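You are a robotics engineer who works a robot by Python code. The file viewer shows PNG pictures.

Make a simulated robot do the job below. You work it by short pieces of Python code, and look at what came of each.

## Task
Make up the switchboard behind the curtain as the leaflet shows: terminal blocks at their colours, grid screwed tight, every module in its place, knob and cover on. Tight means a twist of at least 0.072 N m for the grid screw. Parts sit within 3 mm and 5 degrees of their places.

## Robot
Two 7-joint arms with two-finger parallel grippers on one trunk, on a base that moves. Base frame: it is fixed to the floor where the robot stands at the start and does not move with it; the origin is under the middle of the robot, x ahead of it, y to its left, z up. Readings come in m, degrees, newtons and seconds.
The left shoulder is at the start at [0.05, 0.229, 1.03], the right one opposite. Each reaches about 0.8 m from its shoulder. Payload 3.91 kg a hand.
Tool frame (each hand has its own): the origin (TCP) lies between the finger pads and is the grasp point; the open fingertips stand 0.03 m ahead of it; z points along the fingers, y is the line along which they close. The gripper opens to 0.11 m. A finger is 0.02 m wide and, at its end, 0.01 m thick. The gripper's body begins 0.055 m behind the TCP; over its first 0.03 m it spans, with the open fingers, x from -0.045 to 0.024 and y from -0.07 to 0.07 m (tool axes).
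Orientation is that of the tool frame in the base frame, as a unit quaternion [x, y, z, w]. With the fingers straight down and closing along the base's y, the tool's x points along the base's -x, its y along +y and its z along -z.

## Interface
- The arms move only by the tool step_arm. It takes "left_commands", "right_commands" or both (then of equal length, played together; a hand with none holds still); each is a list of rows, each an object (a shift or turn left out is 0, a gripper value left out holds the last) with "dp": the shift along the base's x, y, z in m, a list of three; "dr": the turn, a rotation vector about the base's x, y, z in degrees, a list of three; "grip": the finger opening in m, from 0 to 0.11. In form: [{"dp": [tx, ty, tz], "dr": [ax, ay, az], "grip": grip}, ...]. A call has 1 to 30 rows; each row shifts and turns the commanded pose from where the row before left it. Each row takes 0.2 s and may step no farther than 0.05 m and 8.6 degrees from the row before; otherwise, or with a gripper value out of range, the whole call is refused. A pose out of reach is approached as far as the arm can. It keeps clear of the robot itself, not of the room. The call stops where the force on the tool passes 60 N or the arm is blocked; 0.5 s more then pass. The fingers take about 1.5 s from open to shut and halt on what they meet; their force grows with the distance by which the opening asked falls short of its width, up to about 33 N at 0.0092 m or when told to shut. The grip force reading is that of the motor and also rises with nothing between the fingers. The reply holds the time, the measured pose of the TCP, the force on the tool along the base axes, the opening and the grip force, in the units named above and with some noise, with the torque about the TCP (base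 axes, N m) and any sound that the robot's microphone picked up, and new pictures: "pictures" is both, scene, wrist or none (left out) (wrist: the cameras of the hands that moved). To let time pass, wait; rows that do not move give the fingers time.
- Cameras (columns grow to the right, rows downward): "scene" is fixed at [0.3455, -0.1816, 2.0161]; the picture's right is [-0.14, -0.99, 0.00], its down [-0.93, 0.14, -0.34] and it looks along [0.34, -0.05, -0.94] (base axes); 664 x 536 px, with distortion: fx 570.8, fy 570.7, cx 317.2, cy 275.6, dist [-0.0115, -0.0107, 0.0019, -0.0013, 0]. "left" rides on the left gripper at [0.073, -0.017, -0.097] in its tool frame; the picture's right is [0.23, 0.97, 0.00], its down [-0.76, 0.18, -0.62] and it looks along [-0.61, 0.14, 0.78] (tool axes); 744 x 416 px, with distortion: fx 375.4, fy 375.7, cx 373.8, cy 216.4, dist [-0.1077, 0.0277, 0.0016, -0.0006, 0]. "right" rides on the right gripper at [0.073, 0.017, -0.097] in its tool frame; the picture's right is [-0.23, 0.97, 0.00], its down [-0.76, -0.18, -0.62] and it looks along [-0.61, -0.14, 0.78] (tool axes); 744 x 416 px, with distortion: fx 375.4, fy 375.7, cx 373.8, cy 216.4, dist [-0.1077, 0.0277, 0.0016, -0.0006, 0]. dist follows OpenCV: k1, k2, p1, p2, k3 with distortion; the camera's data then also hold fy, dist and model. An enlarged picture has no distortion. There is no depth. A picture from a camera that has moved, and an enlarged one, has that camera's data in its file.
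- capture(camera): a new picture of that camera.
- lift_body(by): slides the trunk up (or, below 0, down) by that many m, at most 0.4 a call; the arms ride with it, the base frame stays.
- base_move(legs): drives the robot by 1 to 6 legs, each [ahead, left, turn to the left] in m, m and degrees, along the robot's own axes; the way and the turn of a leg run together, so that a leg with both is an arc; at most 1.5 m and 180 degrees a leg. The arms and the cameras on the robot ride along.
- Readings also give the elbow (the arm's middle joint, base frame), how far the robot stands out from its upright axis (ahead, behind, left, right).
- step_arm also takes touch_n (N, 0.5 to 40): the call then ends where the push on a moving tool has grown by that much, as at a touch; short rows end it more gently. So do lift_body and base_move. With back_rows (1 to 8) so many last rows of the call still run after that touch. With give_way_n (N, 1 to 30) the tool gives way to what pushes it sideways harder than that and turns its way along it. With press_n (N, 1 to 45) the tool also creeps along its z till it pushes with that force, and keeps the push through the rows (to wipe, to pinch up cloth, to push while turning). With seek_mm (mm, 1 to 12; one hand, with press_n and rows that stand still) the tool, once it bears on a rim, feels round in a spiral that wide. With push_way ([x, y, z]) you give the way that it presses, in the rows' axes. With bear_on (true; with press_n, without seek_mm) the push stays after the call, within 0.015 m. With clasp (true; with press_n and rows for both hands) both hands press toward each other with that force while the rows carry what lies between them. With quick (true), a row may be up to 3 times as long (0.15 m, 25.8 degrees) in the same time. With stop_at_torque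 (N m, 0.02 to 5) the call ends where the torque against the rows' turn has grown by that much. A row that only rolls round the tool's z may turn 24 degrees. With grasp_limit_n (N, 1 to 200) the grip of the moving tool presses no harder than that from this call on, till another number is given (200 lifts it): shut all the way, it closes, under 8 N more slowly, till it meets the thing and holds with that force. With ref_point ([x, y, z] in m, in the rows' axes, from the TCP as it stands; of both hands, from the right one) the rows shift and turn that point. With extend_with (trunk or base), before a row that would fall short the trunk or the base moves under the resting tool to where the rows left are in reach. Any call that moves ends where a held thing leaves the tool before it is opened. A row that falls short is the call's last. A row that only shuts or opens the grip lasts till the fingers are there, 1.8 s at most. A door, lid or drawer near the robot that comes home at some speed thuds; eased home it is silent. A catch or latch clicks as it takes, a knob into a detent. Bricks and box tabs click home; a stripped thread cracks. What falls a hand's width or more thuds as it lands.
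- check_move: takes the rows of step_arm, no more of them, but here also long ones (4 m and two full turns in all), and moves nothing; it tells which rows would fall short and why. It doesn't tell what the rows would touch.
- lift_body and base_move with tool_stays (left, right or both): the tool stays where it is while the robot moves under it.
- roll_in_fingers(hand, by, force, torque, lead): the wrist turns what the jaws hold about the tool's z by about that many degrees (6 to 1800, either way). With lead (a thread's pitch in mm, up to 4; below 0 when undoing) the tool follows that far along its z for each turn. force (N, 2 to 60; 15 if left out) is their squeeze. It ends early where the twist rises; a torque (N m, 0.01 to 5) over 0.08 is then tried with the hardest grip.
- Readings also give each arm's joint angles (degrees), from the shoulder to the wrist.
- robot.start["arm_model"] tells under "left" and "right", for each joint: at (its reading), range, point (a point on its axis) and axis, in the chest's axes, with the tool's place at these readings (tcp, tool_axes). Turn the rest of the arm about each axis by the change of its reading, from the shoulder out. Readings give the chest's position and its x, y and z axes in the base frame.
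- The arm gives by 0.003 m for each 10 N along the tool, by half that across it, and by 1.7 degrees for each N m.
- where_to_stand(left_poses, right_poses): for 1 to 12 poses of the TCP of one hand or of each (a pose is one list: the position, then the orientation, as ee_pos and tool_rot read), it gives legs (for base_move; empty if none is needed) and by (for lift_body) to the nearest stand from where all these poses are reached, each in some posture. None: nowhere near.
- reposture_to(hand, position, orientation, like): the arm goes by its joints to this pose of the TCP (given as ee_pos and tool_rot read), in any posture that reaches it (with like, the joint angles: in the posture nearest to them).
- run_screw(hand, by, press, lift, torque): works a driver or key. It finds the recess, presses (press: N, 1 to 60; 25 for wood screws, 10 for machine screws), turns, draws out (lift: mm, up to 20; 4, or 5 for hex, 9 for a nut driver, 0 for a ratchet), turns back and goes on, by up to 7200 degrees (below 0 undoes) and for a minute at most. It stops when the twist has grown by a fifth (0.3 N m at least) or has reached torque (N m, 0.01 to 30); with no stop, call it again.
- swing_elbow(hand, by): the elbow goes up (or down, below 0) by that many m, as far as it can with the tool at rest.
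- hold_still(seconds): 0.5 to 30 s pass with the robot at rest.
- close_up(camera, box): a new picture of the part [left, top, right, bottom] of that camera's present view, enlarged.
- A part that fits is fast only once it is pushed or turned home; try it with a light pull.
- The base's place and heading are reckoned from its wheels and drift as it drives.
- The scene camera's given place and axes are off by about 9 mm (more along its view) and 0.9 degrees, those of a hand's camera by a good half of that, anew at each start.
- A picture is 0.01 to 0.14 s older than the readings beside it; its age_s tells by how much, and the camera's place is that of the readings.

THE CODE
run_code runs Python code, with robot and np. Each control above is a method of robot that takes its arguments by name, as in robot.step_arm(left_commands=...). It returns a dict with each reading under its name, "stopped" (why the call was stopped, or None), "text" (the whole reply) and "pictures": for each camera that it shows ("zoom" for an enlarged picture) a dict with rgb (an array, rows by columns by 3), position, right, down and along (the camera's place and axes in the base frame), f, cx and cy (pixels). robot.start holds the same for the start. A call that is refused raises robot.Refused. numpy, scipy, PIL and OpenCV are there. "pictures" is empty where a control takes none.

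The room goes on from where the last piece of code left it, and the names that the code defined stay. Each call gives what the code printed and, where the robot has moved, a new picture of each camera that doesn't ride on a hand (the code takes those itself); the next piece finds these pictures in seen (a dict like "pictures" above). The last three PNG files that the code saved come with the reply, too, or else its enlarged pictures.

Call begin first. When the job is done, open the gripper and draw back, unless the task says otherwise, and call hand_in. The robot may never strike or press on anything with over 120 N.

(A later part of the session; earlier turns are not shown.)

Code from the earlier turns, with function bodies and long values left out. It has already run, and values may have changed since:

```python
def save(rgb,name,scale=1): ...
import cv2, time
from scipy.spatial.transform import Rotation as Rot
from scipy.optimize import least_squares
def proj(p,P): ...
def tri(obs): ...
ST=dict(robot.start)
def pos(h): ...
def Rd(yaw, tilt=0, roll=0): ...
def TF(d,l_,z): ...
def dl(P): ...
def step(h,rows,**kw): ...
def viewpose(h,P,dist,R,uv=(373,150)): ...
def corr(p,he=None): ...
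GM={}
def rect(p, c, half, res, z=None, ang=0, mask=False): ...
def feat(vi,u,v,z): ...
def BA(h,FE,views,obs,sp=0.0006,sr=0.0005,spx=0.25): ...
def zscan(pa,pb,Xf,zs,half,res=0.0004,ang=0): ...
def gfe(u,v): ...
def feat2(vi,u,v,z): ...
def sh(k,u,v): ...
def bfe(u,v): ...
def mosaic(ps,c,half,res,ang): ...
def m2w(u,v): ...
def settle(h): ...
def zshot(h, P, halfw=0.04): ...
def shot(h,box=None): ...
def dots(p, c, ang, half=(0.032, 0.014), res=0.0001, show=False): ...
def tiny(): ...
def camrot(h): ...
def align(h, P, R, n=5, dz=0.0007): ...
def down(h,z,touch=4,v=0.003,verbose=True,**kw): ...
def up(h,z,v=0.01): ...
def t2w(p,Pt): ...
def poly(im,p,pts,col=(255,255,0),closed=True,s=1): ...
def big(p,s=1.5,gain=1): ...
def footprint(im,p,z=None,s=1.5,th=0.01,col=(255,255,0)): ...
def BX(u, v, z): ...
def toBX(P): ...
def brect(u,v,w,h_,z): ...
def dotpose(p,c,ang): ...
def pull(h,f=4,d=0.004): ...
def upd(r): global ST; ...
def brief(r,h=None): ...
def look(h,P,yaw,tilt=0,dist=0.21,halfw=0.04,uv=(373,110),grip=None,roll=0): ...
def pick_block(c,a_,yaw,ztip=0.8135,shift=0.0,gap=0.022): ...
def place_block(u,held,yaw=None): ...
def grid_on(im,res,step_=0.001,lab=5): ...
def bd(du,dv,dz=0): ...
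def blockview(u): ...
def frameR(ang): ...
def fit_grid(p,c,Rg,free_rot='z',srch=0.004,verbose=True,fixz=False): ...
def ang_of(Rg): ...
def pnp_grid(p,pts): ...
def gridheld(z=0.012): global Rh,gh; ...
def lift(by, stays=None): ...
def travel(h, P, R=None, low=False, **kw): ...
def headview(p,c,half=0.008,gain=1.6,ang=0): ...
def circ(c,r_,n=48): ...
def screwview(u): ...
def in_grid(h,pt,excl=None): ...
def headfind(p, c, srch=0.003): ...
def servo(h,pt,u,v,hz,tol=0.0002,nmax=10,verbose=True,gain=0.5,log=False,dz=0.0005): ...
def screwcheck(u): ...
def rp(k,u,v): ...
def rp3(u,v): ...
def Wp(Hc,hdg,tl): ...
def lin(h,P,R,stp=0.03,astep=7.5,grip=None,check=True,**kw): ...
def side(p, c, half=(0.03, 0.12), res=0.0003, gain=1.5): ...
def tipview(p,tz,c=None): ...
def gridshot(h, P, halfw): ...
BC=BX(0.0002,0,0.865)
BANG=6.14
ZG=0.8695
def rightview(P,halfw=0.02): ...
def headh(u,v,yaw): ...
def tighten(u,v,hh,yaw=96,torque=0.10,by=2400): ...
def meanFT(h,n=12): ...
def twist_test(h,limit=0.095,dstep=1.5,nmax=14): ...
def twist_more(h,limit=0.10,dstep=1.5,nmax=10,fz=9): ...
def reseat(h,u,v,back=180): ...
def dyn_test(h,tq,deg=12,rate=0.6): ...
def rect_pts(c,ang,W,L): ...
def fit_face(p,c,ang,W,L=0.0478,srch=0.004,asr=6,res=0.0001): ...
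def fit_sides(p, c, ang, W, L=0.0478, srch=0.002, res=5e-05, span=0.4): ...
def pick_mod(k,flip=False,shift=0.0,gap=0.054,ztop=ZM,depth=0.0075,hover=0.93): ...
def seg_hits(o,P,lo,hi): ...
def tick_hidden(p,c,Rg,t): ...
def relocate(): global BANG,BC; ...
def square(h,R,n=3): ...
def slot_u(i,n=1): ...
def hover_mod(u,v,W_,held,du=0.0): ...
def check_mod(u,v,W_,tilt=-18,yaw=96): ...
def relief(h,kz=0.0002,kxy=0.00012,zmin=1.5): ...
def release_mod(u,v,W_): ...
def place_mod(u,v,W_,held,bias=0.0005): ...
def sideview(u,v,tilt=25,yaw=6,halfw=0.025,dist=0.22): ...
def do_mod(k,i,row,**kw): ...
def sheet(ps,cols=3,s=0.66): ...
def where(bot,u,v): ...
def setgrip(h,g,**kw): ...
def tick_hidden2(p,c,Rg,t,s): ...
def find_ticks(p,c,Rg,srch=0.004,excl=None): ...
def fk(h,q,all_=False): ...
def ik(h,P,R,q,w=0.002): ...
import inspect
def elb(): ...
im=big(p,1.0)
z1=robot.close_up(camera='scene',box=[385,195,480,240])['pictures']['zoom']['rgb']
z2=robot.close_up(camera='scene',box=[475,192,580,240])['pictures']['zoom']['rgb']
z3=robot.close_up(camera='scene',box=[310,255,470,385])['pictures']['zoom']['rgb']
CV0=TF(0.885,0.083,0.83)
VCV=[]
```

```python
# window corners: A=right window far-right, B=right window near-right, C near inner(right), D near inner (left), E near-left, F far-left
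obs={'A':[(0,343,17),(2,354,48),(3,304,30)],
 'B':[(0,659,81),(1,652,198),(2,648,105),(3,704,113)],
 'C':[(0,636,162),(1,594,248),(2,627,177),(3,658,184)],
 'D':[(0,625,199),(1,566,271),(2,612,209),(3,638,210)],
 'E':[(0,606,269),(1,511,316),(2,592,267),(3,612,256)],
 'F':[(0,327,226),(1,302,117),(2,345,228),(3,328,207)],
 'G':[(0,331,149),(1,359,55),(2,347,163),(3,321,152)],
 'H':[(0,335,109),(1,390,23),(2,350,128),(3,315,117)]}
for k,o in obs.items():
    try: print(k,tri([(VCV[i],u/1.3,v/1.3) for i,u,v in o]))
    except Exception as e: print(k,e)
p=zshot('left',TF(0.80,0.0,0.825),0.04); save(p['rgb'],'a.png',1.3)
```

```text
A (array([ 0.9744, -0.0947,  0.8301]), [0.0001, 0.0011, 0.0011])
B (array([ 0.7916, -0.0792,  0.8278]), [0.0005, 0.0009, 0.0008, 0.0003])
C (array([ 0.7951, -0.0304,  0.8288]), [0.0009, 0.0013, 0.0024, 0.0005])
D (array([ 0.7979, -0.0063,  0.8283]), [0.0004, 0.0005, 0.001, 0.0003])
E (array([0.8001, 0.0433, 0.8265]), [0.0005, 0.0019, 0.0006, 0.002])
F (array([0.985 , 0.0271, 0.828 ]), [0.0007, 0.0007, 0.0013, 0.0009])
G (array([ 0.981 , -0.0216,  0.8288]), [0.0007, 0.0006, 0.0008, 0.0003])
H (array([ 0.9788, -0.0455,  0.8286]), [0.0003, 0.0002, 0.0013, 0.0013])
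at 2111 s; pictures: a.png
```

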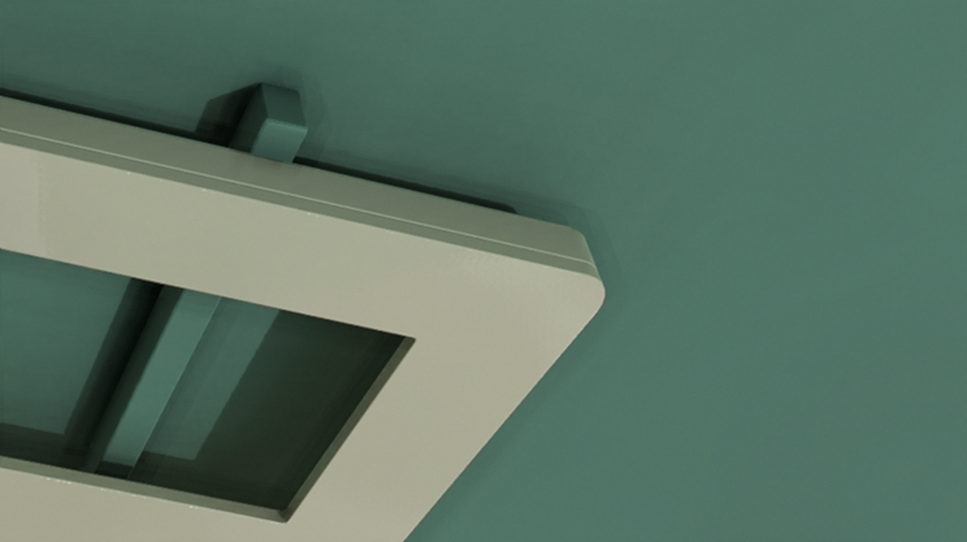

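```python
from scipy.ndimage import map_coordinates, gaussian_filter
def cover_segs(wl,wi,wo,ol,ow):
    # (start, end, outward normal away from the beige top), cover frame: x long, y across
    S=[]
    for s in (1,-1):
        S+=[((-wl+.004,s*wi),(wl-.004,s*wi),(0,s)),((-wl+.004,s*wo),(wl-.004,s*wo),(0,-s))]
        for e_ in (1,-1): S+=[((e_*wl,s*(wi+.004)),(e_*wl,s*(wo-.004)),(-e_,0))]
        S+=[((-ol+.01,s*ow),(ol-.01,s*ow),(0,s)),((s*ol,-ow+.01),(s*ol,ow-.01),(s,0))]
    return S
def samples(S,ds=0.004):
    P=[];Nn=[];I=[]
    for k,(a,b,nn) in enumerate(S):
        a=np.array(a);b=np.array(b); m=max(2,int(np.linalg.norm(b-a)/0.004)+1) if False else (40 if np.linalg.norm(b-a)>0.1 else 10)
        for t in np.linspace(0,1,m): P.append(np.r_[a+(b-a)*t,0]); Nn.append(np.r_[nn,0]); I.append(k)
    return np.array(P),np.array(Nn,float),np.array(I)
def edge_obs(p,Pw,Nw,srch=0.003,mask=None,thr=0.10):
    g=gaussian_filter(np.asarray(p['rgb']).astype(float)[...,0],0.6); H_,W_=g.shape
    ts=np.linspace(-srch,srch,61); out=[]
    Q=Pw[:,None,:]+ts[None,:,None]*Nw[:,None,:]; uv=proj(p,Q.reshape(-1,3)).reshape(len(Pw),len(ts),2)
    pr=map_coordinates(g,[uv[...,1],uv[...,0]],order=1,mode='nearest')
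    rgb=np.asarray(p['rgb']).astype(float)
    for i in range(len(Pw)):
        if uv[i,:,0].min()<3 or uv[i,:,0].max()>W_-4 or uv[i,:,1].min()<3 or uv[i,:,1].max()>H_-4: continue
        if mask is not None and mask[uv[i,:,1].astype(int),uv[i,:,0].astype(int)].any(): continue
        c_=rgb[int(uv[i,0,1]),int(uv[i,0,0])]
        if not (c_[0]>c_[2]*1.08 and c_[0]>0.9*c_[1]): continue
        d=-np.gradient(pr[i]); m=d.max()
        if pr[i,0]-pr[i].min()<thr*pr[i,0]: continue
        js=[j for j in range(2,len(d)-2) if d[j]>=d[j-1] and d[j]>d[j+1] and d[j]>0.4*m]
        if not js: continue
        j=js[0]; w=np.clip(d[max(j-3,0):j+4],0,None)**2; jj=(w*np.arange(max(j-3,0),min(j+4,len(d)))).sum()/w.sum()
        out.append((i,np.interp(jj,np.arange(len(ts)),uv[i,:,0]),np.interp(jj,np.arange(len(ts)),uv[i,:,1])))
    return np.array(out)
def cov_world(x,dims):
    P,Nn,I=samples(cover_segs(*dims)); Rc=Rot.from_euler('z',x[3],degrees=True)*Rot.from_euler('xy',x[4:6],degrees=True) if len(x)>4 else Rot.from_euler('z',x[3],degrees=True)
    return Rc.apply(P)+x[:3],Rc.apply(Nn),I,Rc.apply([0,0,1])
def edge_res(p,ob,Pw,Nw,nz):
    i=ob[:,0].astype(int); T=np.cross(Nw[i],nz); a=proj(p,Pw[i]); b=proj(p,Pw[i]+T*0.001); t=(b-a); t/=np.linalg.norm(t,axis=1)[:,None]
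    return (ob[:,1]-a[:,0])*t[:,1]-(ob[:,2]-a[:,1])*t[:,0]
gm=cv2.dilate(GM['left'].astype(np.uint8),np.ones((9,9),np.uint8))>0
views=[corr(v) for v in VCV]
x=np.array([0.889,-0.026,0.828,-4.9]); dims=np.array([0.092,0.012,0.061,0.116,0.080])
for it,sr in enumerate((0.005,0.004,0.003)):
    Pw,Nw,I,nz=cov_world(x,dims); OB=[edge_obs(v,Pw,Nw,sr,gm) for v in views]
    def rs(z):
        Pw,Nw,I,nz=cov_world(z[:4],z[4:9]); r=[]
        for k,(v,ob) in enumerate(zip(views,OB)):
            sh=z[9+3*k:12+3*k]; r+=[edge_res(v,ob,Pw+sh,Nw,nz),sh/0.0005*3]
        return np.concatenate(r)
    s=least_squares(rs,np.r_[x,dims,np.zeros(12)],loss='soft_l1',f_scale=0.5,x_scale=np.r_[[1e-3]*3,1,[1e-3]*17]); x,dims=s.x[:4],s.x[4:9]
    print(x.round(4),(dims*1000).round(2),[len(o) for o in OB],np.median(np.abs(s.fun)).round(2),(s.x[9:]*1000).round(1))
CVX,CVD=x.copy(),dims.copy()
im=rect(views[2],x[:3],(0.10,0.13),0.0003,ang=x[3]); save(im,'a.png')
```

```text
Traceback (most recent call last):
  File "code161", line 50, in <module>
    s=least_squares(rs,np.r_[x,dims,np.zeros(12)],loss='soft_l1',f_scale=0.5,x_scale=np.r_[[1e-3]*3,1,[1e-3]*17]); x,dims=s.x[:4],s.x[4:9]
  File "code161", line 48, in rs
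    sh=z[9+3*k:12+3*k]; r+=[edge_res(v,ob,Pw+sh,Nw,nz),sh/0.0005*3]
                            ~~~~~~~~^^^^^^^^^^^^^^^^^^
  File "code161", line 38, in edge_res
    i=ob[:,0].astype(int); T=np.cross(Nw[i],nz); a=proj(p,Pw[i]); b=proj(p,Pw[i]+T*0.001); t=(b-a); t/=np.linalg.norm(t,axis=1)[:,None]
                                      ~~^^^
IndexError: index 240 is out of bounds for axis 0 with size 240
at 2111 s; pictures: none, as the robot has not moved
```

```python
def samples(S):
    P=[];Nn=[];I=[]
    for k,(a,b,nn) in enumerate(S):
        a=np.array(a);b=np.array(b); m=10 if k%6 in (2,3) else 40
        for t in np.linspace(0,1,m): P.append(np.r_[a+(b-a)*t,0]); Nn.append(np.r_[nn,0]); I.append(k)
    return np.array(P),np.array(Nn,float),np.array(I)
x=np.array([0.889,-0.026,0.828,-4.9]); dims=np.array([0.092,0.012,0.061,0.116,0.080])
Pw,Nw,I,nz=cov_world(x,dims); OB=[edge_obs(v,Pw,Nw,0.005,gm) for v in views]; ims=[]
for v,ob in zip(views,OB):
    im=np.array(v['rgb']).copy()
    for q in proj(v,Pw): cv2.circle(im,(int(q[0]),int(q[1])),1,(0,255,255),-1)
    for q in ob: cv2.circle(im,(int(round(q[1])),int(round(q[2]))),1,(255,0,0),-1)
    ims.append(im)
print([len(o) for o in OB]); save(sheet(ims,2,1.0),'a.png')
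```

```text
[250, 227, 335, 306]
at 2111 s; pictures: a.png
```

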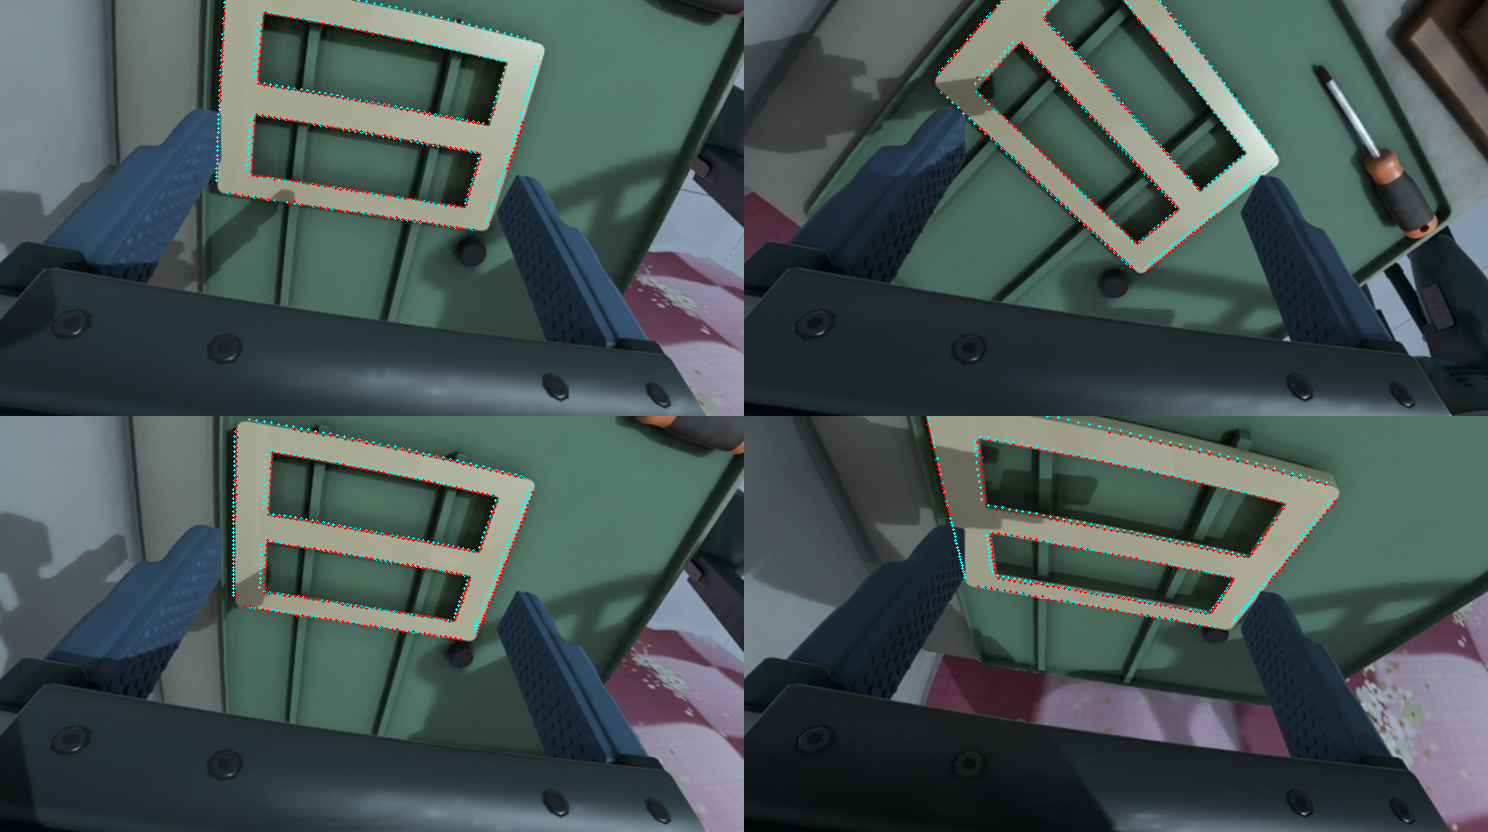

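```python
def fit_cover(views,x,dims,srs=(0.005,0.003,0.002),free_dims=True,masks=None):
    nv=len(views)
    for sr in srs:
        Pw,Nw,I,nz=cov_world(x,dims); OB=[edge_obs(v,Pw,Nw,sr,(gm if v.get('dist') is not None else None) if masks is None else masks[k]) for k,v in enumerate(views)]
        def un(z): return x+z[:4]*[1e-3,1e-3,1e-3,0.3],dims+z[4:9]*1e-3
        def rs(z):
            Pw,Nw,I,nz=cov_world(*un(z)); r=[z[4:9]*(0.01 if free_dims else 100),z[:4]*0.01]
            for k,(v,ob) in enumerate(zip(views,OB)):
                sh=z[9+3*k:12+3*k]; r+=[edge_res(v,ob,Pw+sh*1e-3,Nw,nz),sh*4]
            return np.concatenate(r)
        s=least_squares(rs,np.zeros(9+3*nv),loss='soft_l1',f_scale=0.7); x,dims=un(s.x)
        print(x.round(4),(dims*1000).round(2),[len(o) for o in OB],np.median(np.abs(s.fun)).round(2),s.x[9:].round(1))
    return x,dims
x=np.array([0.889,-0.026,0.828,-4.9]); dims=np.array([0.092,0.012,0.061,0.116,0.080])
CVX,CVD=fit_cover(views,x,dims)
im=rect(views[2],CVX[:3],(0.10,0.13),0.0003,ang=CVX[3]); save(im,'a.png')
```

```text
[ 0.8876 -0.026   0.8291 -4.7508] [ 90.37  11.41  60.32 116.96  79.06] [250, 227, 335, 306] 0.17 [-0.2 -0.   0.   0.2 -0.  -0.1 -1.   0.2 -0.   0.5 -0.1  0. ]
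[ 0.8876 -0.026   0.829  -4.7527] [ 90.46  11.42  60.34 116.95  79.04] [251, 224, 339, 309] 0.2 [-0.2 -0.   0.1  0.2 -0.1 -0.1 -1.   0.2 -0.   0.5 -0.  -0. ]
[ 0.8876 -0.026   0.829  -4.7554] [ 90.47  11.42  60.34 116.91  79.02] [254, 227, 354, 311] 0.23 [-0.2 -0.   0.1  0.2 -0.1 -0.  -1.1  0.2 -0.   0.5 -0.  -0. ]
at 2111 s; pictures: a.png
```

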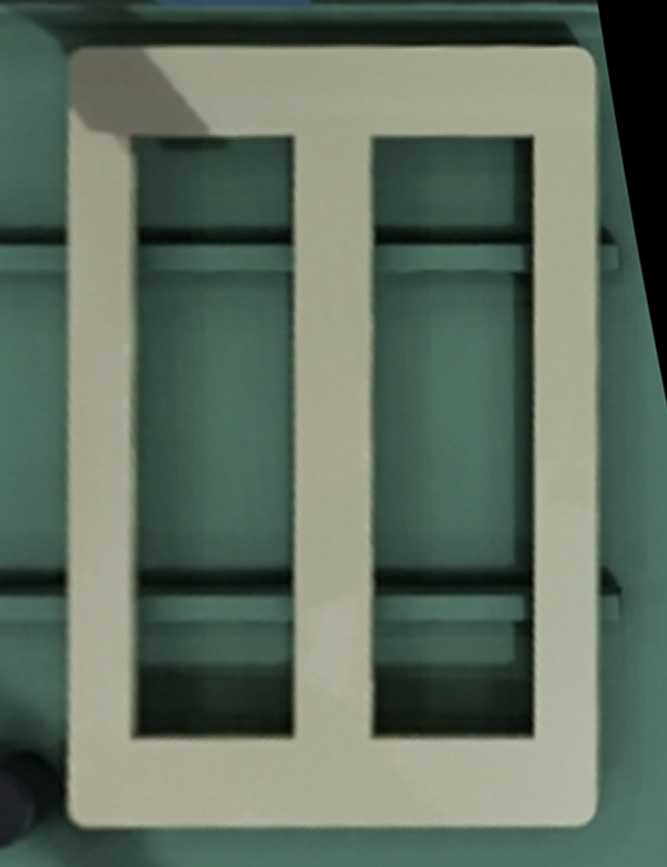

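```python
def CVP(x_,y_,z_=0.0,X=None):
    X=CVX if X is None else X
    return X[:3]+Rot.from_euler('z',X[3],degrees=True).apply([x_,y_,z_])
g=np.asarray(p['rgb']).astype(float)
for xx in (-0.09,-0.07,-0.03):
    zs=np.arange(0.003,-0.016,-0.0005); uv=proj(p,[CVP(xx,-CVD[4],z) for z in zs])
    print(xx,map_coordinates(g[...,0],[uv[:,1],uv[:,0]],order=1).round(0).astype(int).tolist())
for xx in (-0.08,-0.07):
    zs=np.arange(0.003,-0.008,-0.0005); uv=proj(p,[CVP(xx,-CVD[1],z) for z in zs])
    print('bar',xx,map_coordinates(g[...,0],[uv[:,1],uv[:,0]],order=1).round(0).astype(int).tolist())
yawc=CVX[3]+180; R=Rd(yawc)
up('left',0.99)
travel('left',CVP(0,0,0.13),R,yaw=yawc,grip=0.06,stp=0.025); settle('left'); print(ST['left_joint angles'],elb())
pa=corr(shot('left'))
travel('left',CVP(0,0,0.07),R,yaw=yawc,grip=0.06,stp=0.015); settle('left'); print(ST['left_joint angles'],elb())
pb=corr(shot('left'))
save(sheet([pa['rgb'],pb['rgb']],2,1.0),'a.png')
```

```text
-0.09 [173, 170, 170, 169, 170, 161, 124, 108, 108, 109, 108, 106, 107, 132, 121, 107, 108, 107, 105, 106, 105, 105, 105, 103, 102, 102, 102, 101, 101, 101, 98, 91, 67, 24, 19, 21, 24, 34]
-0.07 [167, 167, 168, 167, 168, 156, 123, 112, 111, 109, 109, 108, 112, 139, 119, 106, 107, 107, 106, 106, 105, 105, 105, 103, 103, 102, 100, 101, 100, 99, 98, 88, 60, 19, 19, 22, 25, 39]
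-0.03 [164, 165, 165, 165, 164, 145, 114, 108, 109, 108, 108, 104, 116, 137, 113, 107, 105, 104, 105, 104, 103, 103, 102, 102, 102, 103, 101, 100, 100, 100, 95, 85, 45, 14, 15, 19, 27, 44]
bar -0.08 [171, 171, 171, 170, 174, 157, 108, 98, 97, 96, 96, 97, 79, 35, 29, 29, 30, 31, 30, 29, 28, 29]
bar -0.07 [168, 168, 168, 167, 176, 157, 110, 102, 100, 100, 102, 104, 81, 36, 28, 30, 32, 33, 32, 31, 31, 33]
[43.7, 100.2, -56.9, 102.7, -85.2, 76.1, 51.9] [0.684 0.292 1.219]
[39.3, 97.0, -61.8, 100.7, -88.7, 66.8, 52.8] [0.694 0.284 1.206]
at 2118 s; pictures: scene, a.png
```

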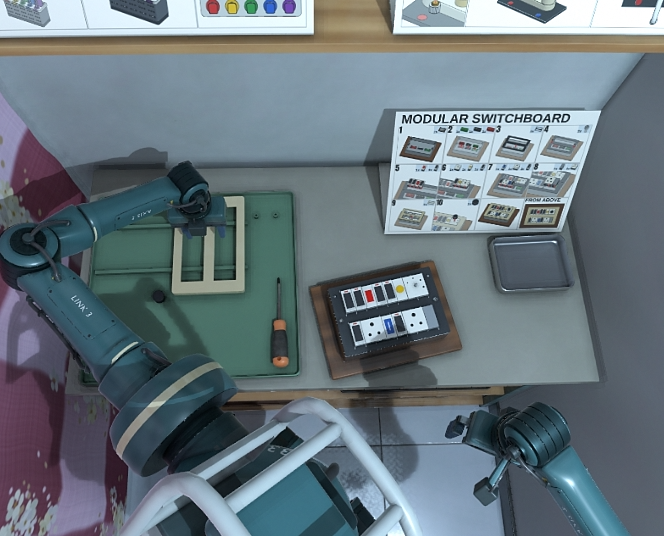

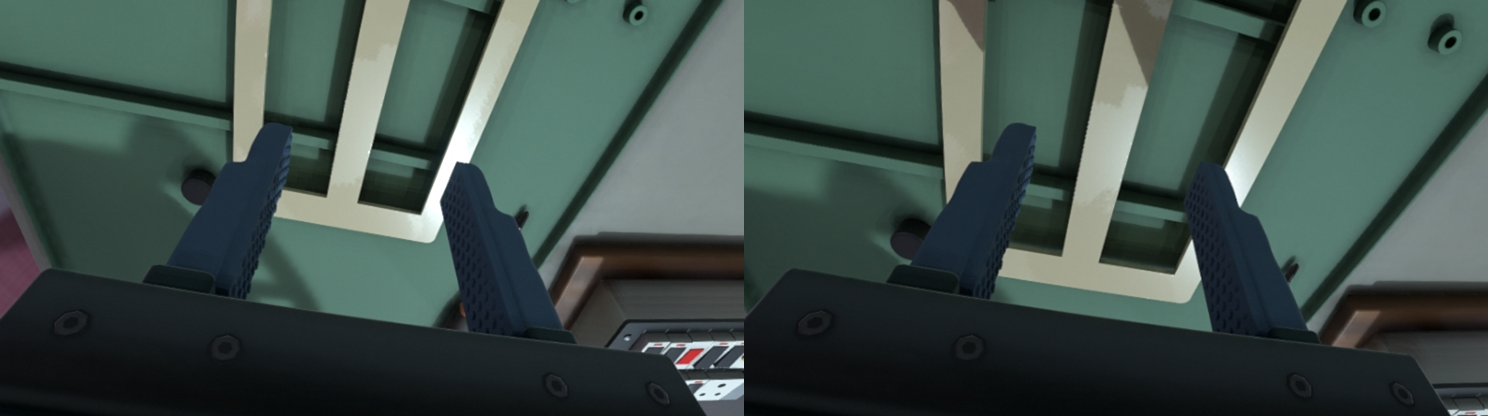

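```python
def gmask(p):
    # gripper pixels: dark or blue
    r_=np.asarray(p['rgb']).astype(float); m=(r_[...,2]>r_[...,1]*1.12)&(r_[...,2]>r_[...,0]*1.3)
    m=cv2.morphologyEx(m.astype(np.uint8),cv2.MORPH_OPEN,np.ones((3,3),np.uint8))
    if p.get('dist') is not None:
        b=np.zeros(m.shape,np.uint8); cv2.fillPoly(b,[np.array([[0,305],[40,266],[650,350],[744,416],[0,416]])],1); m=m|b
    return cv2.dilate(m,np.ones((7,7),np.uint8))>0
X2,D2=fit_cover([pa,pb],CVX,CVD,srs=(0.003,0.002),free_dims=False,masks=[gmask(pa),gmask(pb)])
GU=-0.022
setgrip('left',0.034)
print(align('left',CVP(GU,0,0.036,X2),R,n=3))
pc=corr(shot('left')); X3,_=fit_cover([pc],X2,CVD,srs=(0.003,0.002),free_dims=False,masks=[gmask(pc)])
im=np.array(pc['rgb']).copy(); Pw,Nw,I,nz=cov_world(X3,CVD)
for q in proj(pc,Pw):
    if abs(q).max()<2000: cv2.circle(im,(int(q[0]),int(q[1])),1,(255,0,0),-1)
save(im,'a.png',1.6)
```

```text
[ 0.8869 -0.0243  0.829  -4.7436] [ 90.47  11.42  60.35 116.91  79.02] [91, 123] 0.18 [-0.2  0.2  0.1  0.2 -0.2 -0.1]
[ 0.8869 -0.0243  0.8289 -4.7694] [ 90.47  11.41  60.35 116.91  79.01] [92, 120] 0.22 [-0.1  0.3  0.2  0.1 -0.3 -0.2]
(array([-0.2719,  0.0211,  0.0289]), array([ 0.1288,  0.2122, -0.164 ]))
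[ 0.8868 -0.0249  0.8286 -4.5876] [ 90.47  11.41  60.35 116.91  79.02] [110] 0.48 [-0. -0. -0.]
[ 0.8869 -0.0249  0.8285 -4.6155] [ 90.47  11.41  60.36 116.91  79.01] [114] 0.61 [ 0. -0. -0.]
at 2124 s; pictures: scene, a.png
```

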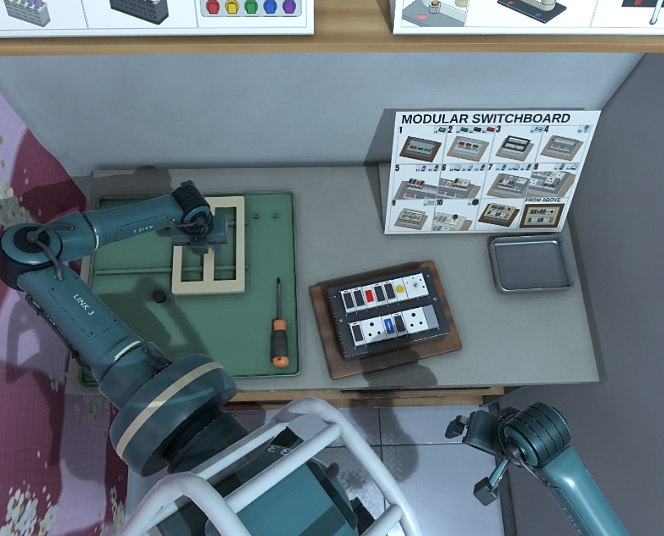

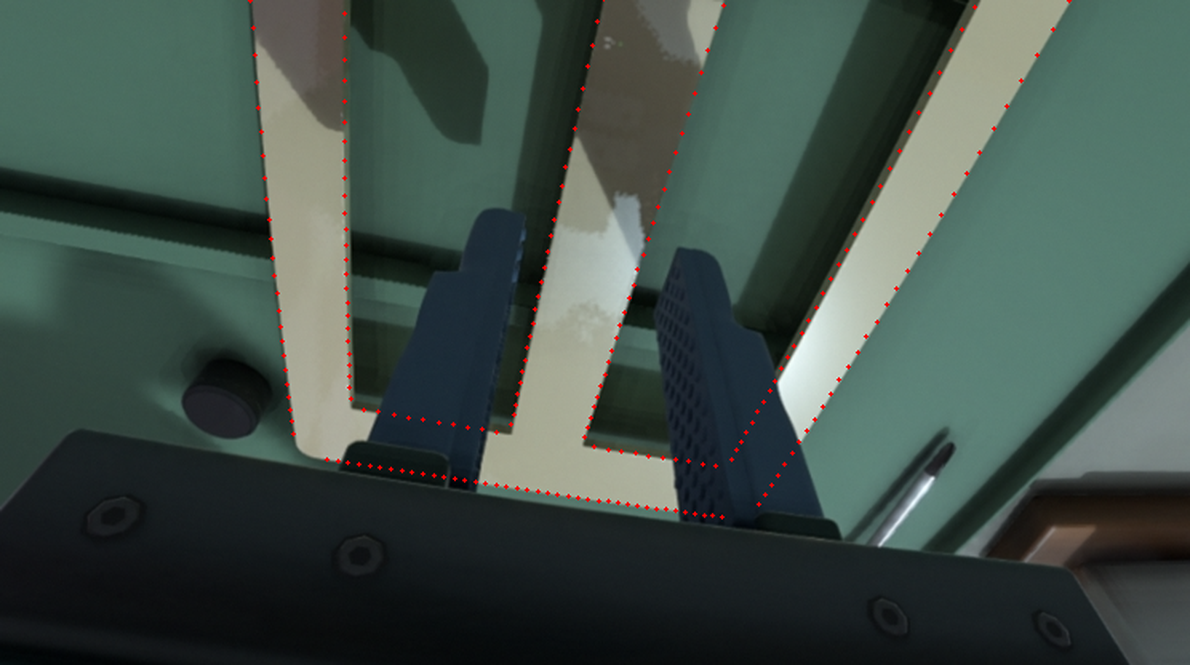

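```python
def cover_inhand(verbose=True,x0=None):
    # fit the cover (6 dof) in the tool frame from the left picture
    p=corr(shot('left')); Rt=p['Rt']; o=p['tcpm']
    q=dict(p); A=Rot.from_euler('x',180,degrees=True)*Rt.inv()   # frame: tool x, z up
    q['position']=A.apply(p['position']-o)
    for k in ('right','down','along'): q[k]=A.apply(np.array(p[k]))
    x=np.array([-GU,0,-0.022,0,0,0]) if x0 is None else np.array(x0); m=gmask(p)
    for sr in (0.003,0.0015):
        Pw,Nw,I,nz=cov_world(x,CVD); ob=edge_obs(q,Pw,Nw,sr,m)
        un=lambda z: x+z*[1e-3,1e-3,1e-3,0.3,0.3,0.3]
        def rs(z):
            Pw,Nw,I,nz=cov_world(un(z),CVD); w=np.where(np.isin(I[ob[:,0].astype(int)]%6,(2,3,5)),2.0,1.0)
            return np.r_[edge_res(q,ob,Pw,Nw,nz)*w,z*0.02]
        s=least_squares(rs,np.zeros(6),loss='soft_l1',f_scale=0.4); x=un(s.x)
    if verbose: print('cover in hand',(x[:3]*1000).round(2),x[3:].round(2),len(ob),np.median(np.abs(s.fun)).round(2),'ends',np.isin(I[ob[:,0].astype(int)]%6,(2,3,5)).sum())
    im=np.array(p['rgb']).copy()
    for u_ in proj(q,cov_world(x,CVD)[0]):
        if abs(u_).max()<2000: cv2.circle(im,(int(round(u_[0])),int(round(u_[1]))),1,(0,255,255),-1)
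    for u_ in ob: cv2.circle(im,(int(round(u_[1])),int(round(u_[2]))),0,(255,0,0),-1)
    return x,im
r=upd(robot.hold_still(seconds=1)); F0=np.array(ST['left_contact_force']); print('empty',F0)
step('left',[{'dp':(X3[:3]-X2[:3])[[0,1,2]].__mul__(np.array([1,1,0])).tolist()}])
r=down('left',0.829+0.022,touch=3)
assert not r['stopped']
settle('left'); x_,im=cover_inhand()
setgrip('left',0.0,grasp_limit_n=20); print(ST['left_finger_gap'],ST['left_gripper_force'],ST['left_contact_force'],pos('left')); x_,im=cover_inhand()
up('left',0.859,v=0.002); x_,im=cover_inhand()
r=upd(robot.hold_still(seconds=4)); print(ST['left_contact_force'],ST.get('left_contact_torque'),ST['left_finger_gap']); x_,im=cover_inhand()
save(im,'a.png',1.6)
```

```text
empty [-0.2 -0.8 -0.4]
l: p=[ 0.8645 -0.0234  0.8515] F=[0.8, -0.1, -0.4] T=[0.02, 0.02, -0.01] gap=0.0337 gf=0.2 t=2126.5 stop=None 
cover in hand [ 22.02  -0.31 -22.02] [-0.   -0.18  0.3 ] 114 0.54 ends 6
0.0216 26.0 [0.1, -0.1, 0.0] [ 0.8656 -0.0222  0.8512]
cover in hand [ 21.68   0.26 -21.18] [-0.09  0.03 -0.22] 97 0.79 ends 8
cover in hand [ 21.46   0.24 -21.12] [-0.08  0.08 -0.3 ] 93 0.72 ends 8
[-0.4, 0.1, -1.2] None 0.0216
cover in hand [ 21.06   0.24 -21.07] [-0.1   0.14 -0.31] 95 0.78 ends 8
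at 2134 s; pictures: scene, a.png
```

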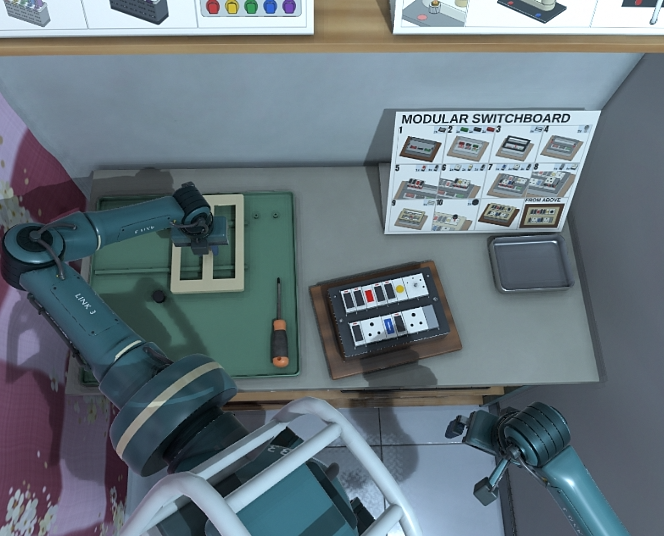

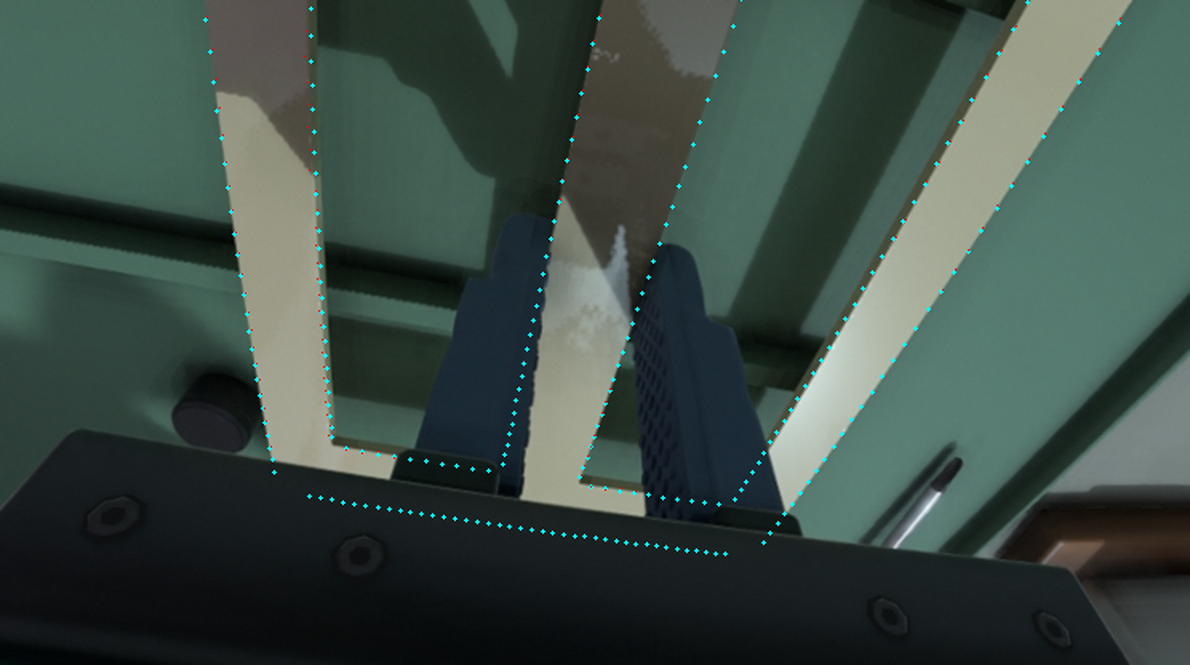

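```python
up('left',0.90,v=0.006); up('left',0.955,v=0.012)
x_,im=cover_inhand()
Rb=Rd(BANG+90)
travel('left',TF(0.80,-0.06,0.958),Rd(135),yaw=135,stp=0.015,astep=4)
travel('left',BX(GU,0,0.958),Rb,yaw=96,stp=0.015,astep=4); settle('left')
print(ST['left_joint angles'],ST['left_finger_gap'],BC,BANG)
print(square('left',Rb))
x_,im=cover_inhand(); save(im,'a.png',1.6)
```

```text
cover in hand [ 21.36   0.2  -21.34] [-0.17 -0.1  -0.04] 90 0.66 ends 8
[67.3, 35.2, -65.9, 100.1, -106.4, 102.9, 27.8] 0.0216 [ 0.671 -0.394  0.865] 6.1826829875141005
[-0.    0.16 -0.06]
cover in hand [ 21.82   0.16 -21.06] [-0.05 -0.19 -0.38] 99 0.51 ends 8
at 2146 s; pictures: scene, a.png
```

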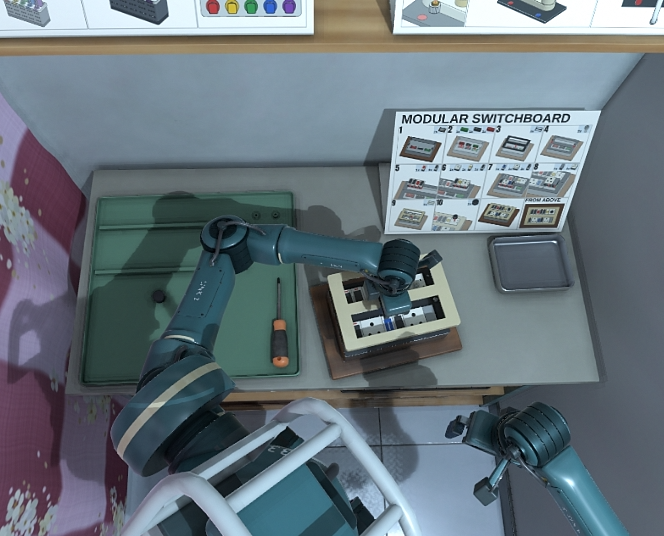

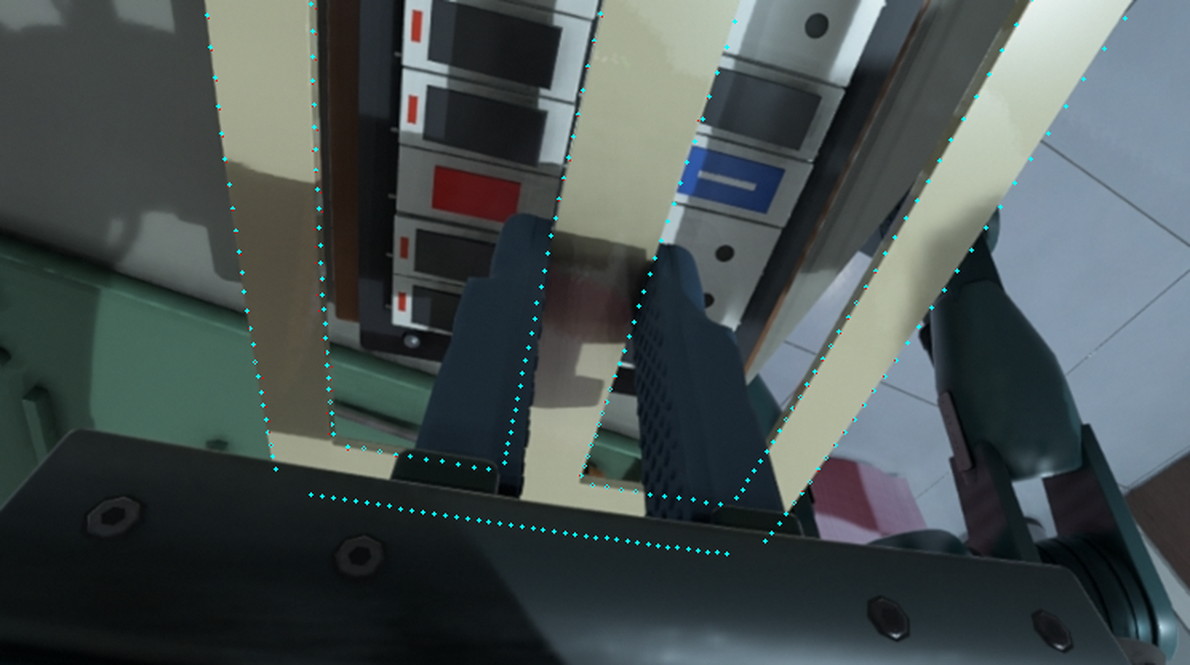

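```python
ZT=ZG+0.0104
def mod_samples():
    P=[];Nn=[];K=[]
    for s in (1,-1):
        for u_ in np.arange(-0.088,0.0881,0.002):
            if abs((u_/0.0225)-round(u_/0.0225))*0.0225<0.002: continue
            P.append([u_,s*0.0599,0]); Nn.append([0,s,0]); K.append(0)
        for v_ in np.arange(0.015,0.0581,0.002):
            P.append([-0.08965,s*v_,0]); Nn.append([-1,0,0]); K.append(1)
            for k in ((-3,-2,-1,0,1,2) if s>0 else (-3,-1,0,1,3)): P.append([k*0.0225,s*v_,0]); Nn.append([-1,0,0]); K.append(2)
    return np.array(P,float),np.array(Nn,float),np.array(K)
MSP,MSN,MSK=mod_samples()
def mod_world(y):
    Rg=Rot.from_euler('z',y[3]-90,degrees=True); return Rg.apply(MSP)+y[:3],Rg.apply(MSN)
def mod_obs(p,y,valid,sr):
    Pw,Nw=mod_world(y); rgb=np.asarray(p['rgb']).astype(float); g=gaussian_filter(rgb.mean(2),0.5); H_,W_=g.shape; out=[]
    for i in range(len(Pw)):
        s_=sr if MSK[i]<2 else min(sr,0.0018)
        ts=np.linspace(-s_,s_,41); uv=proj(p,Pw[i]+ts[:,None]*Nw[i])
        if uv[:,0].min()<3 or uv[:,0].max()>W_-4 or uv[:,1].min()<3 or uv[:,1].max()>H_-4: continue
        if not valid[uv[:,1].astype(int),uv[:,0].astype(int)].all(): continue
        pr=map_coordinates(g,[uv[:,1],uv[:,0]],order=1)
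        if MSK[i]<2:
            d=-np.gradient(pr); j=int(d.argmax())
            if j<3 or j>37 or pr[max(j-8,0)]<1.35*pr[min(j+8,40)]: continue
            w=np.clip(d[j-3:j+4],0,None)**2; jj=(w*np.arange(j-3,j+4)).sum()/w.sum()
        else:
            j=int(pr[5:-5].argmin())+5; b=min(pr[:j].max(),pr[j:].max())
            if pr[j]>0.88*b or j<=5 or j>=35: continue
            lo=max(j-5,0); w=np.clip(b-pr[lo:j+6],0,None)**2; jj=(w*np.arange(lo,lo+len(w))).sum()/w.sum()
        out.append((i,np.interp(jj,np.arange(41),uv[:,0]),np.interp(jj,np.arange(41),uv[:,1])))
    return np.array(out)
def hand2w(p,x):
    A=Rot.from_euler('x',180,degrees=True)*p['Rt'].inv(); Rc=A.inv()*Rot.from_euler('z',x[3],degrees=True)*Rot.from_euler('xy',x[4:6],degrees=True)
    return p['tcpm']+A.inv().apply(x[:3]),Rc
def fit_mods(p,y,valid,srs=(0.003,0.0013),wz=0.3):
    y=np.array(y,float)
    for sr in srs:
        ob=mod_obs(p,y,valid,sr); un=lambda z: y+z*[1e-3,1e-3,1e-3,0.3]
        def rs(z):
            Pw,Nw=mod_world(un(z)); return np.r_[edge_res(p,ob,Pw,Nw,np.array([0,0,1.])),z[[0,1,3]]*0.02,(un(z)[2]-ZT)*1000*wz]
        s=least_squares(rs,np.zeros(4),loss='soft_l1',f_scale=0.4); y=un(s.x)
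    return y,ob,np.median(np.abs(s.fun))
YG=np.array([BC[0],BC[1],ZT,BANG])
def cover_rel(xh,verbose=True,draw=False):
    global YG
    p=corr(shot('left')); c,Rc=hand2w(p,xh); v=np.zeros((416,744),np.uint8)
    for s in (1,-1):
        pts=[[u_,s*0.012,-0.0015] for u_ in np.linspace(-0.088,0.06,20)]+[[u_,s*0.0602,-0.003] for u_ in np.linspace(0.06,-0.088,20)]
        cv2.fillPoly(v,[proj(p,c+Rc.apply(pts)).round().astype(np.int32)],1)
    fm=np.zeros((416,744),np.uint8)
    for pl in ([[312,130],[349,131],[345,200],[330,315],[240,305],[262,265],[285,172],[305,170]],[[410,150],[440,152],[445,198],[462,200],[500,335],[400,325],[394,200]]): cv2.fillPoly(fm,[np.array(pl)],1)
    bm=np.zeros((416,744),np.uint8); cv2.fillPoly(bm,[np.array([[0,305],[40,266],[650,350],[744,416],[0,416]])],1)
    valid=(v>0)&(cv2.dilate(fm|bm,np.ones((5,5),np.uint8))==0)
    y,ob,res=fit_mods(p,YG,valid); YG=y
    Rg=Rot.from_euler('z',y[3]-90,degrees=True); e=Rg.inv().apply(c-y[:3]); a=(Rg.inv()*Rc).as_rotvec(degrees=True)
    k=MSK[ob[:,0].astype(int)]
    if verbose: print('cover rel mm',(e*1000).round(2),'rot',a.round(2),'| grid',y.round(4),[int((k==i).sum()) for i in range(3)],round(res,2))
    if draw:
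        im=big(p,1.6); im=np.ascontiguousarray(im)
        for q in proj(p,mod_world(y)[0]):
            if abs(q).max()<2000: cv2.circle(im,(int(round(q[0]*1.6+0.3)),int(round(q[1]*1.6+0.3))),1,(0,255,255),-1)
        for q in ob: cv2.circle(im,(int(round(q[1]*1.6+0.3)),int(round(q[2]*1.6+0.3))),1,(255,0,0),-1)
        save(im,'a.png')
    return e,a,Rg
r=down('left',ZT+0.038,touch=3); settle('left')
xs=np.array([cover_inhand()[0] for i in range(3)]); XH=xs.mean(0)
e,a,Rg=cover_rel(XH); e,a,Rg=cover_rel(XH,draw=True)
```

```text
l: p=[ 0.6691 -0.3725  0.9178] F=[0.2, 0.0, -0.1] T=[0.02, 0.02, -0.01] gap=0.0216 gf=25.8 t=2148.8 stop=None 
cover in hand [ 21.89   0.04 -21.19] [ 0.08 -0.08 -0.23] 89 0.46 ends 7
cover in hand [ 21.71   0.07 -21.1 ] [ 0.07 -0.15 -0.32] 92 0.44 ends 8
cover in hand [ 21.72   0.06 -21.12] [ 0.08 -0.09 -0.29] 95 0.42 ends 8
cover rel mm [-0.69  1.52 16.95] rot [-0.05 -0.32  0.04] | grid [ 0.6706 -0.3939  0.8797  6.1847] [91, 14, 136] 0.32
cover rel mm [-0.7   1.52 16.94] rot [-0.05 -0.32  0.04] | grid [ 0.6706 -0.3939  0.8797  6.182 ] [91, 14, 134] 0.31
at 2150 s; pictures: scene, a.png
```

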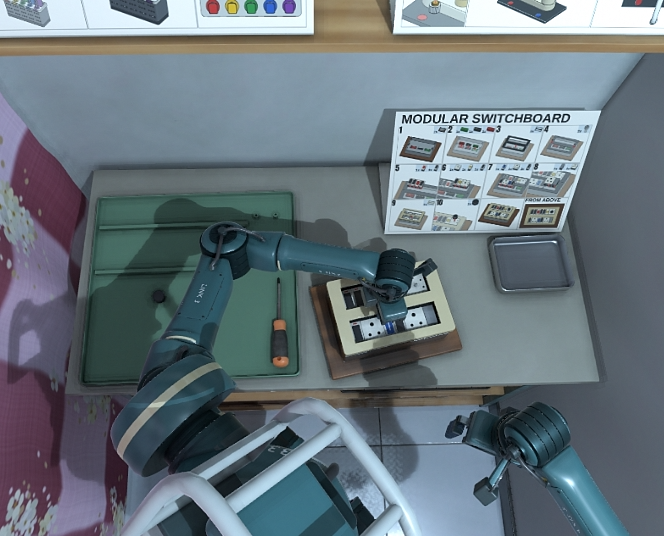

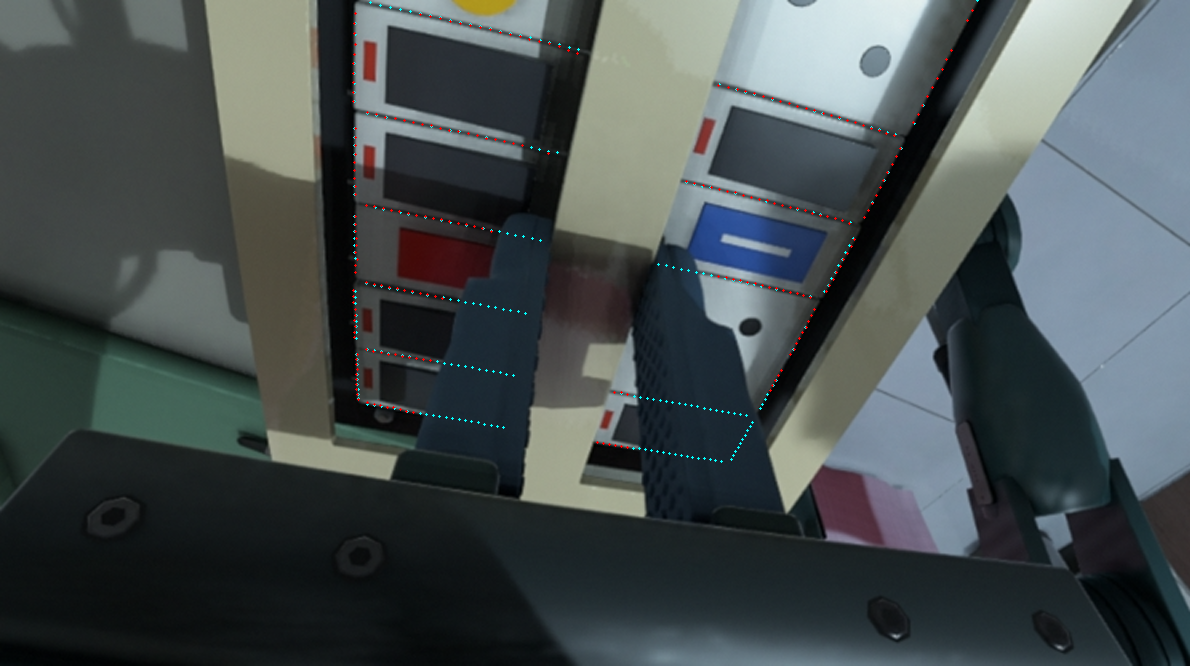

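```python
def cservo(hz,tol=0.00018,nmax=10,touch=3):
    for i in range(nmax+1):
        e,a,Rg=cover_rel(XH); d=np.array([0,0,hz])-e
        if (np.hypot(d[0],d[1])<tol and abs(d[2])<0.0007 and abs(a[2])<0.1) or i==nmax: break
        g=0.5 if np.hypot(d[0],d[1])<0.0012 else 0.75
        dw=Rg.apply(d*[g,g,0.7]); N=int(max(1,np.ceil(np.linalg.norm(dw)/0.002))); dr=[0,0,-a[2]*0.6/N if abs(a[2])>0.06 else 0]
        r=step('left',[{'dp':(dw/N).tolist(),'dr':dr}]*N+[{'dp':[0,0,0.0005]},{'dp':[0,0,-0.0005]},{}],touch_n=touch)
        if r['stopped']: print(brief(r,'left')); break
    return e,a
cservo(0.015,tol=0.0004,nmax=4); print('--')
e,a=cservo(0.0112,nmax=8)
print(ST['left_contact_force']); cover_inhand(); cover_rel(XH,draw=True)
```

```text
cover rel mm [-0.7   1.52 16.92] rot [-0.05 -0.32  0.04] | grid [ 0.6706 -0.3939  0.8797  6.1825] [91, 14, 135] 0.32
cover rel mm [ 0.07  0.2  15.67] rot [ 0.03 -0.33  0.04] | grid [ 0.6705 -0.3935  0.8799  6.283 ] [90, 15, 133] 0.27
--
cover rel mm [ 0.06  0.2  15.65] rot [ 0.03 -0.33  0.03] | grid [ 0.6705 -0.3935  0.8799  6.2857] [90, 15, 134] 0.26
cover rel mm [ 0.14  0.39 12.57] rot [ 0.06 -0.25 -0.02] | grid [ 0.67   -0.3936  0.8799  6.1861] [90, 16, 136] 0.25
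l: p=[ 0.6677 -0.3729  0.9134] F=[0.0, 0.5, 0.7] T=[0.01, -0.02, 0.03] gap=0.0216 gf=26.4 t=2153.1 stop=stopped in row 4 (left hand): the force on the tool changed by as much as w 
[0.0, 0.5, 0.7]
cover in hand [ 21.49   0.09 -21.09] [ 0.06 -0.11 -0.3 ] 94 0.4 ends 8
cover rel mm [ 0.25  0.18 12.26] rot [ 0.11 -0.26  0.02] | grid [ 0.67   -0.3936  0.8799  6.1804] [90, 16, 138] 0.28
at 2153 s; pictures: scene, a.png
```

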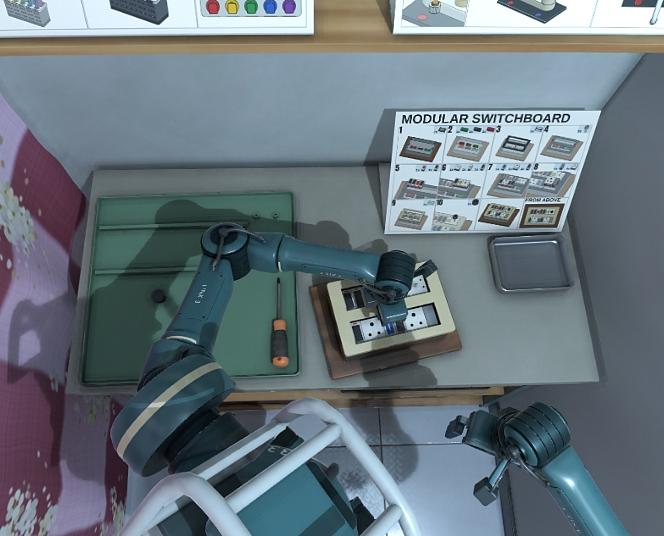

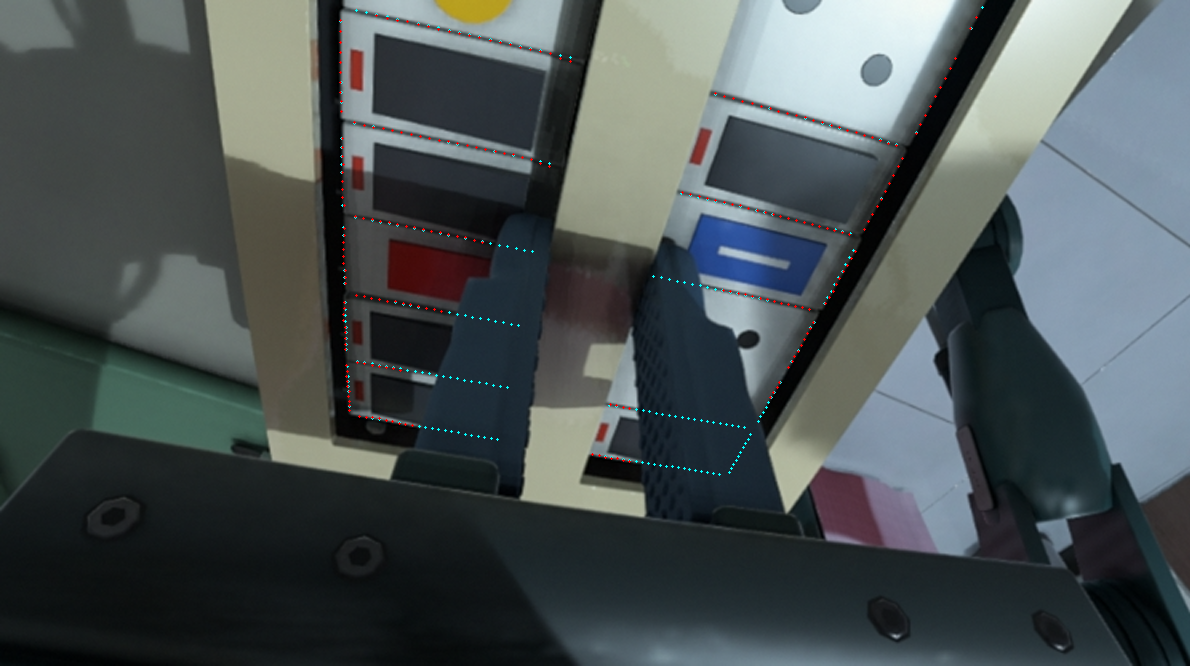

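```python
step('left',[{'dp':[0,0,0.0006]},{},{}]); print(ST['left_contact_force'])
e,a,Rg=cover_rel(XH)
if np.hypot(e[0],e[1])>0.00035: e,a=cservo(0.0132,tol=0.00025,nmax=6)
assert np.hypot(e[0],e[1])<0.0004
r=setgrip('left',0.027); settle('left'); print(ST['left_finger_gap'],ST['left_contact_force'])
x_,im=cover_inhand(x0=XH+[0,0,-0.0115,0,0,0]); e,a,Rg=cover_rel(x_)
save(corr(shot('left'))['rgb'],'a.png',1.6)
```

```text
[-0.5, 1.2, -0.4]
cover rel mm [ 0.25  0.19 12.24] rot [ 0.1  -0.26  0.01] | grid [ 0.67   -0.3936  0.8799  6.1736] [90, 16, 136] 0.28
0.0266 [-0.3, -0.4, 0.1]
cover in hand [ 13.69   0.53 -32.91] [-0.18 -4.15 -0.44] 70 0.45 ends 0
cover rel mm [-7.61  0.87  1.3 ] rot [-3.95 -0.43 -0.35] | grid [ 0.6697 -0.3935  0.8794  6.2448] [23, 0, 134] 0.26
at 2156 s; pictures: scene, a.png
```

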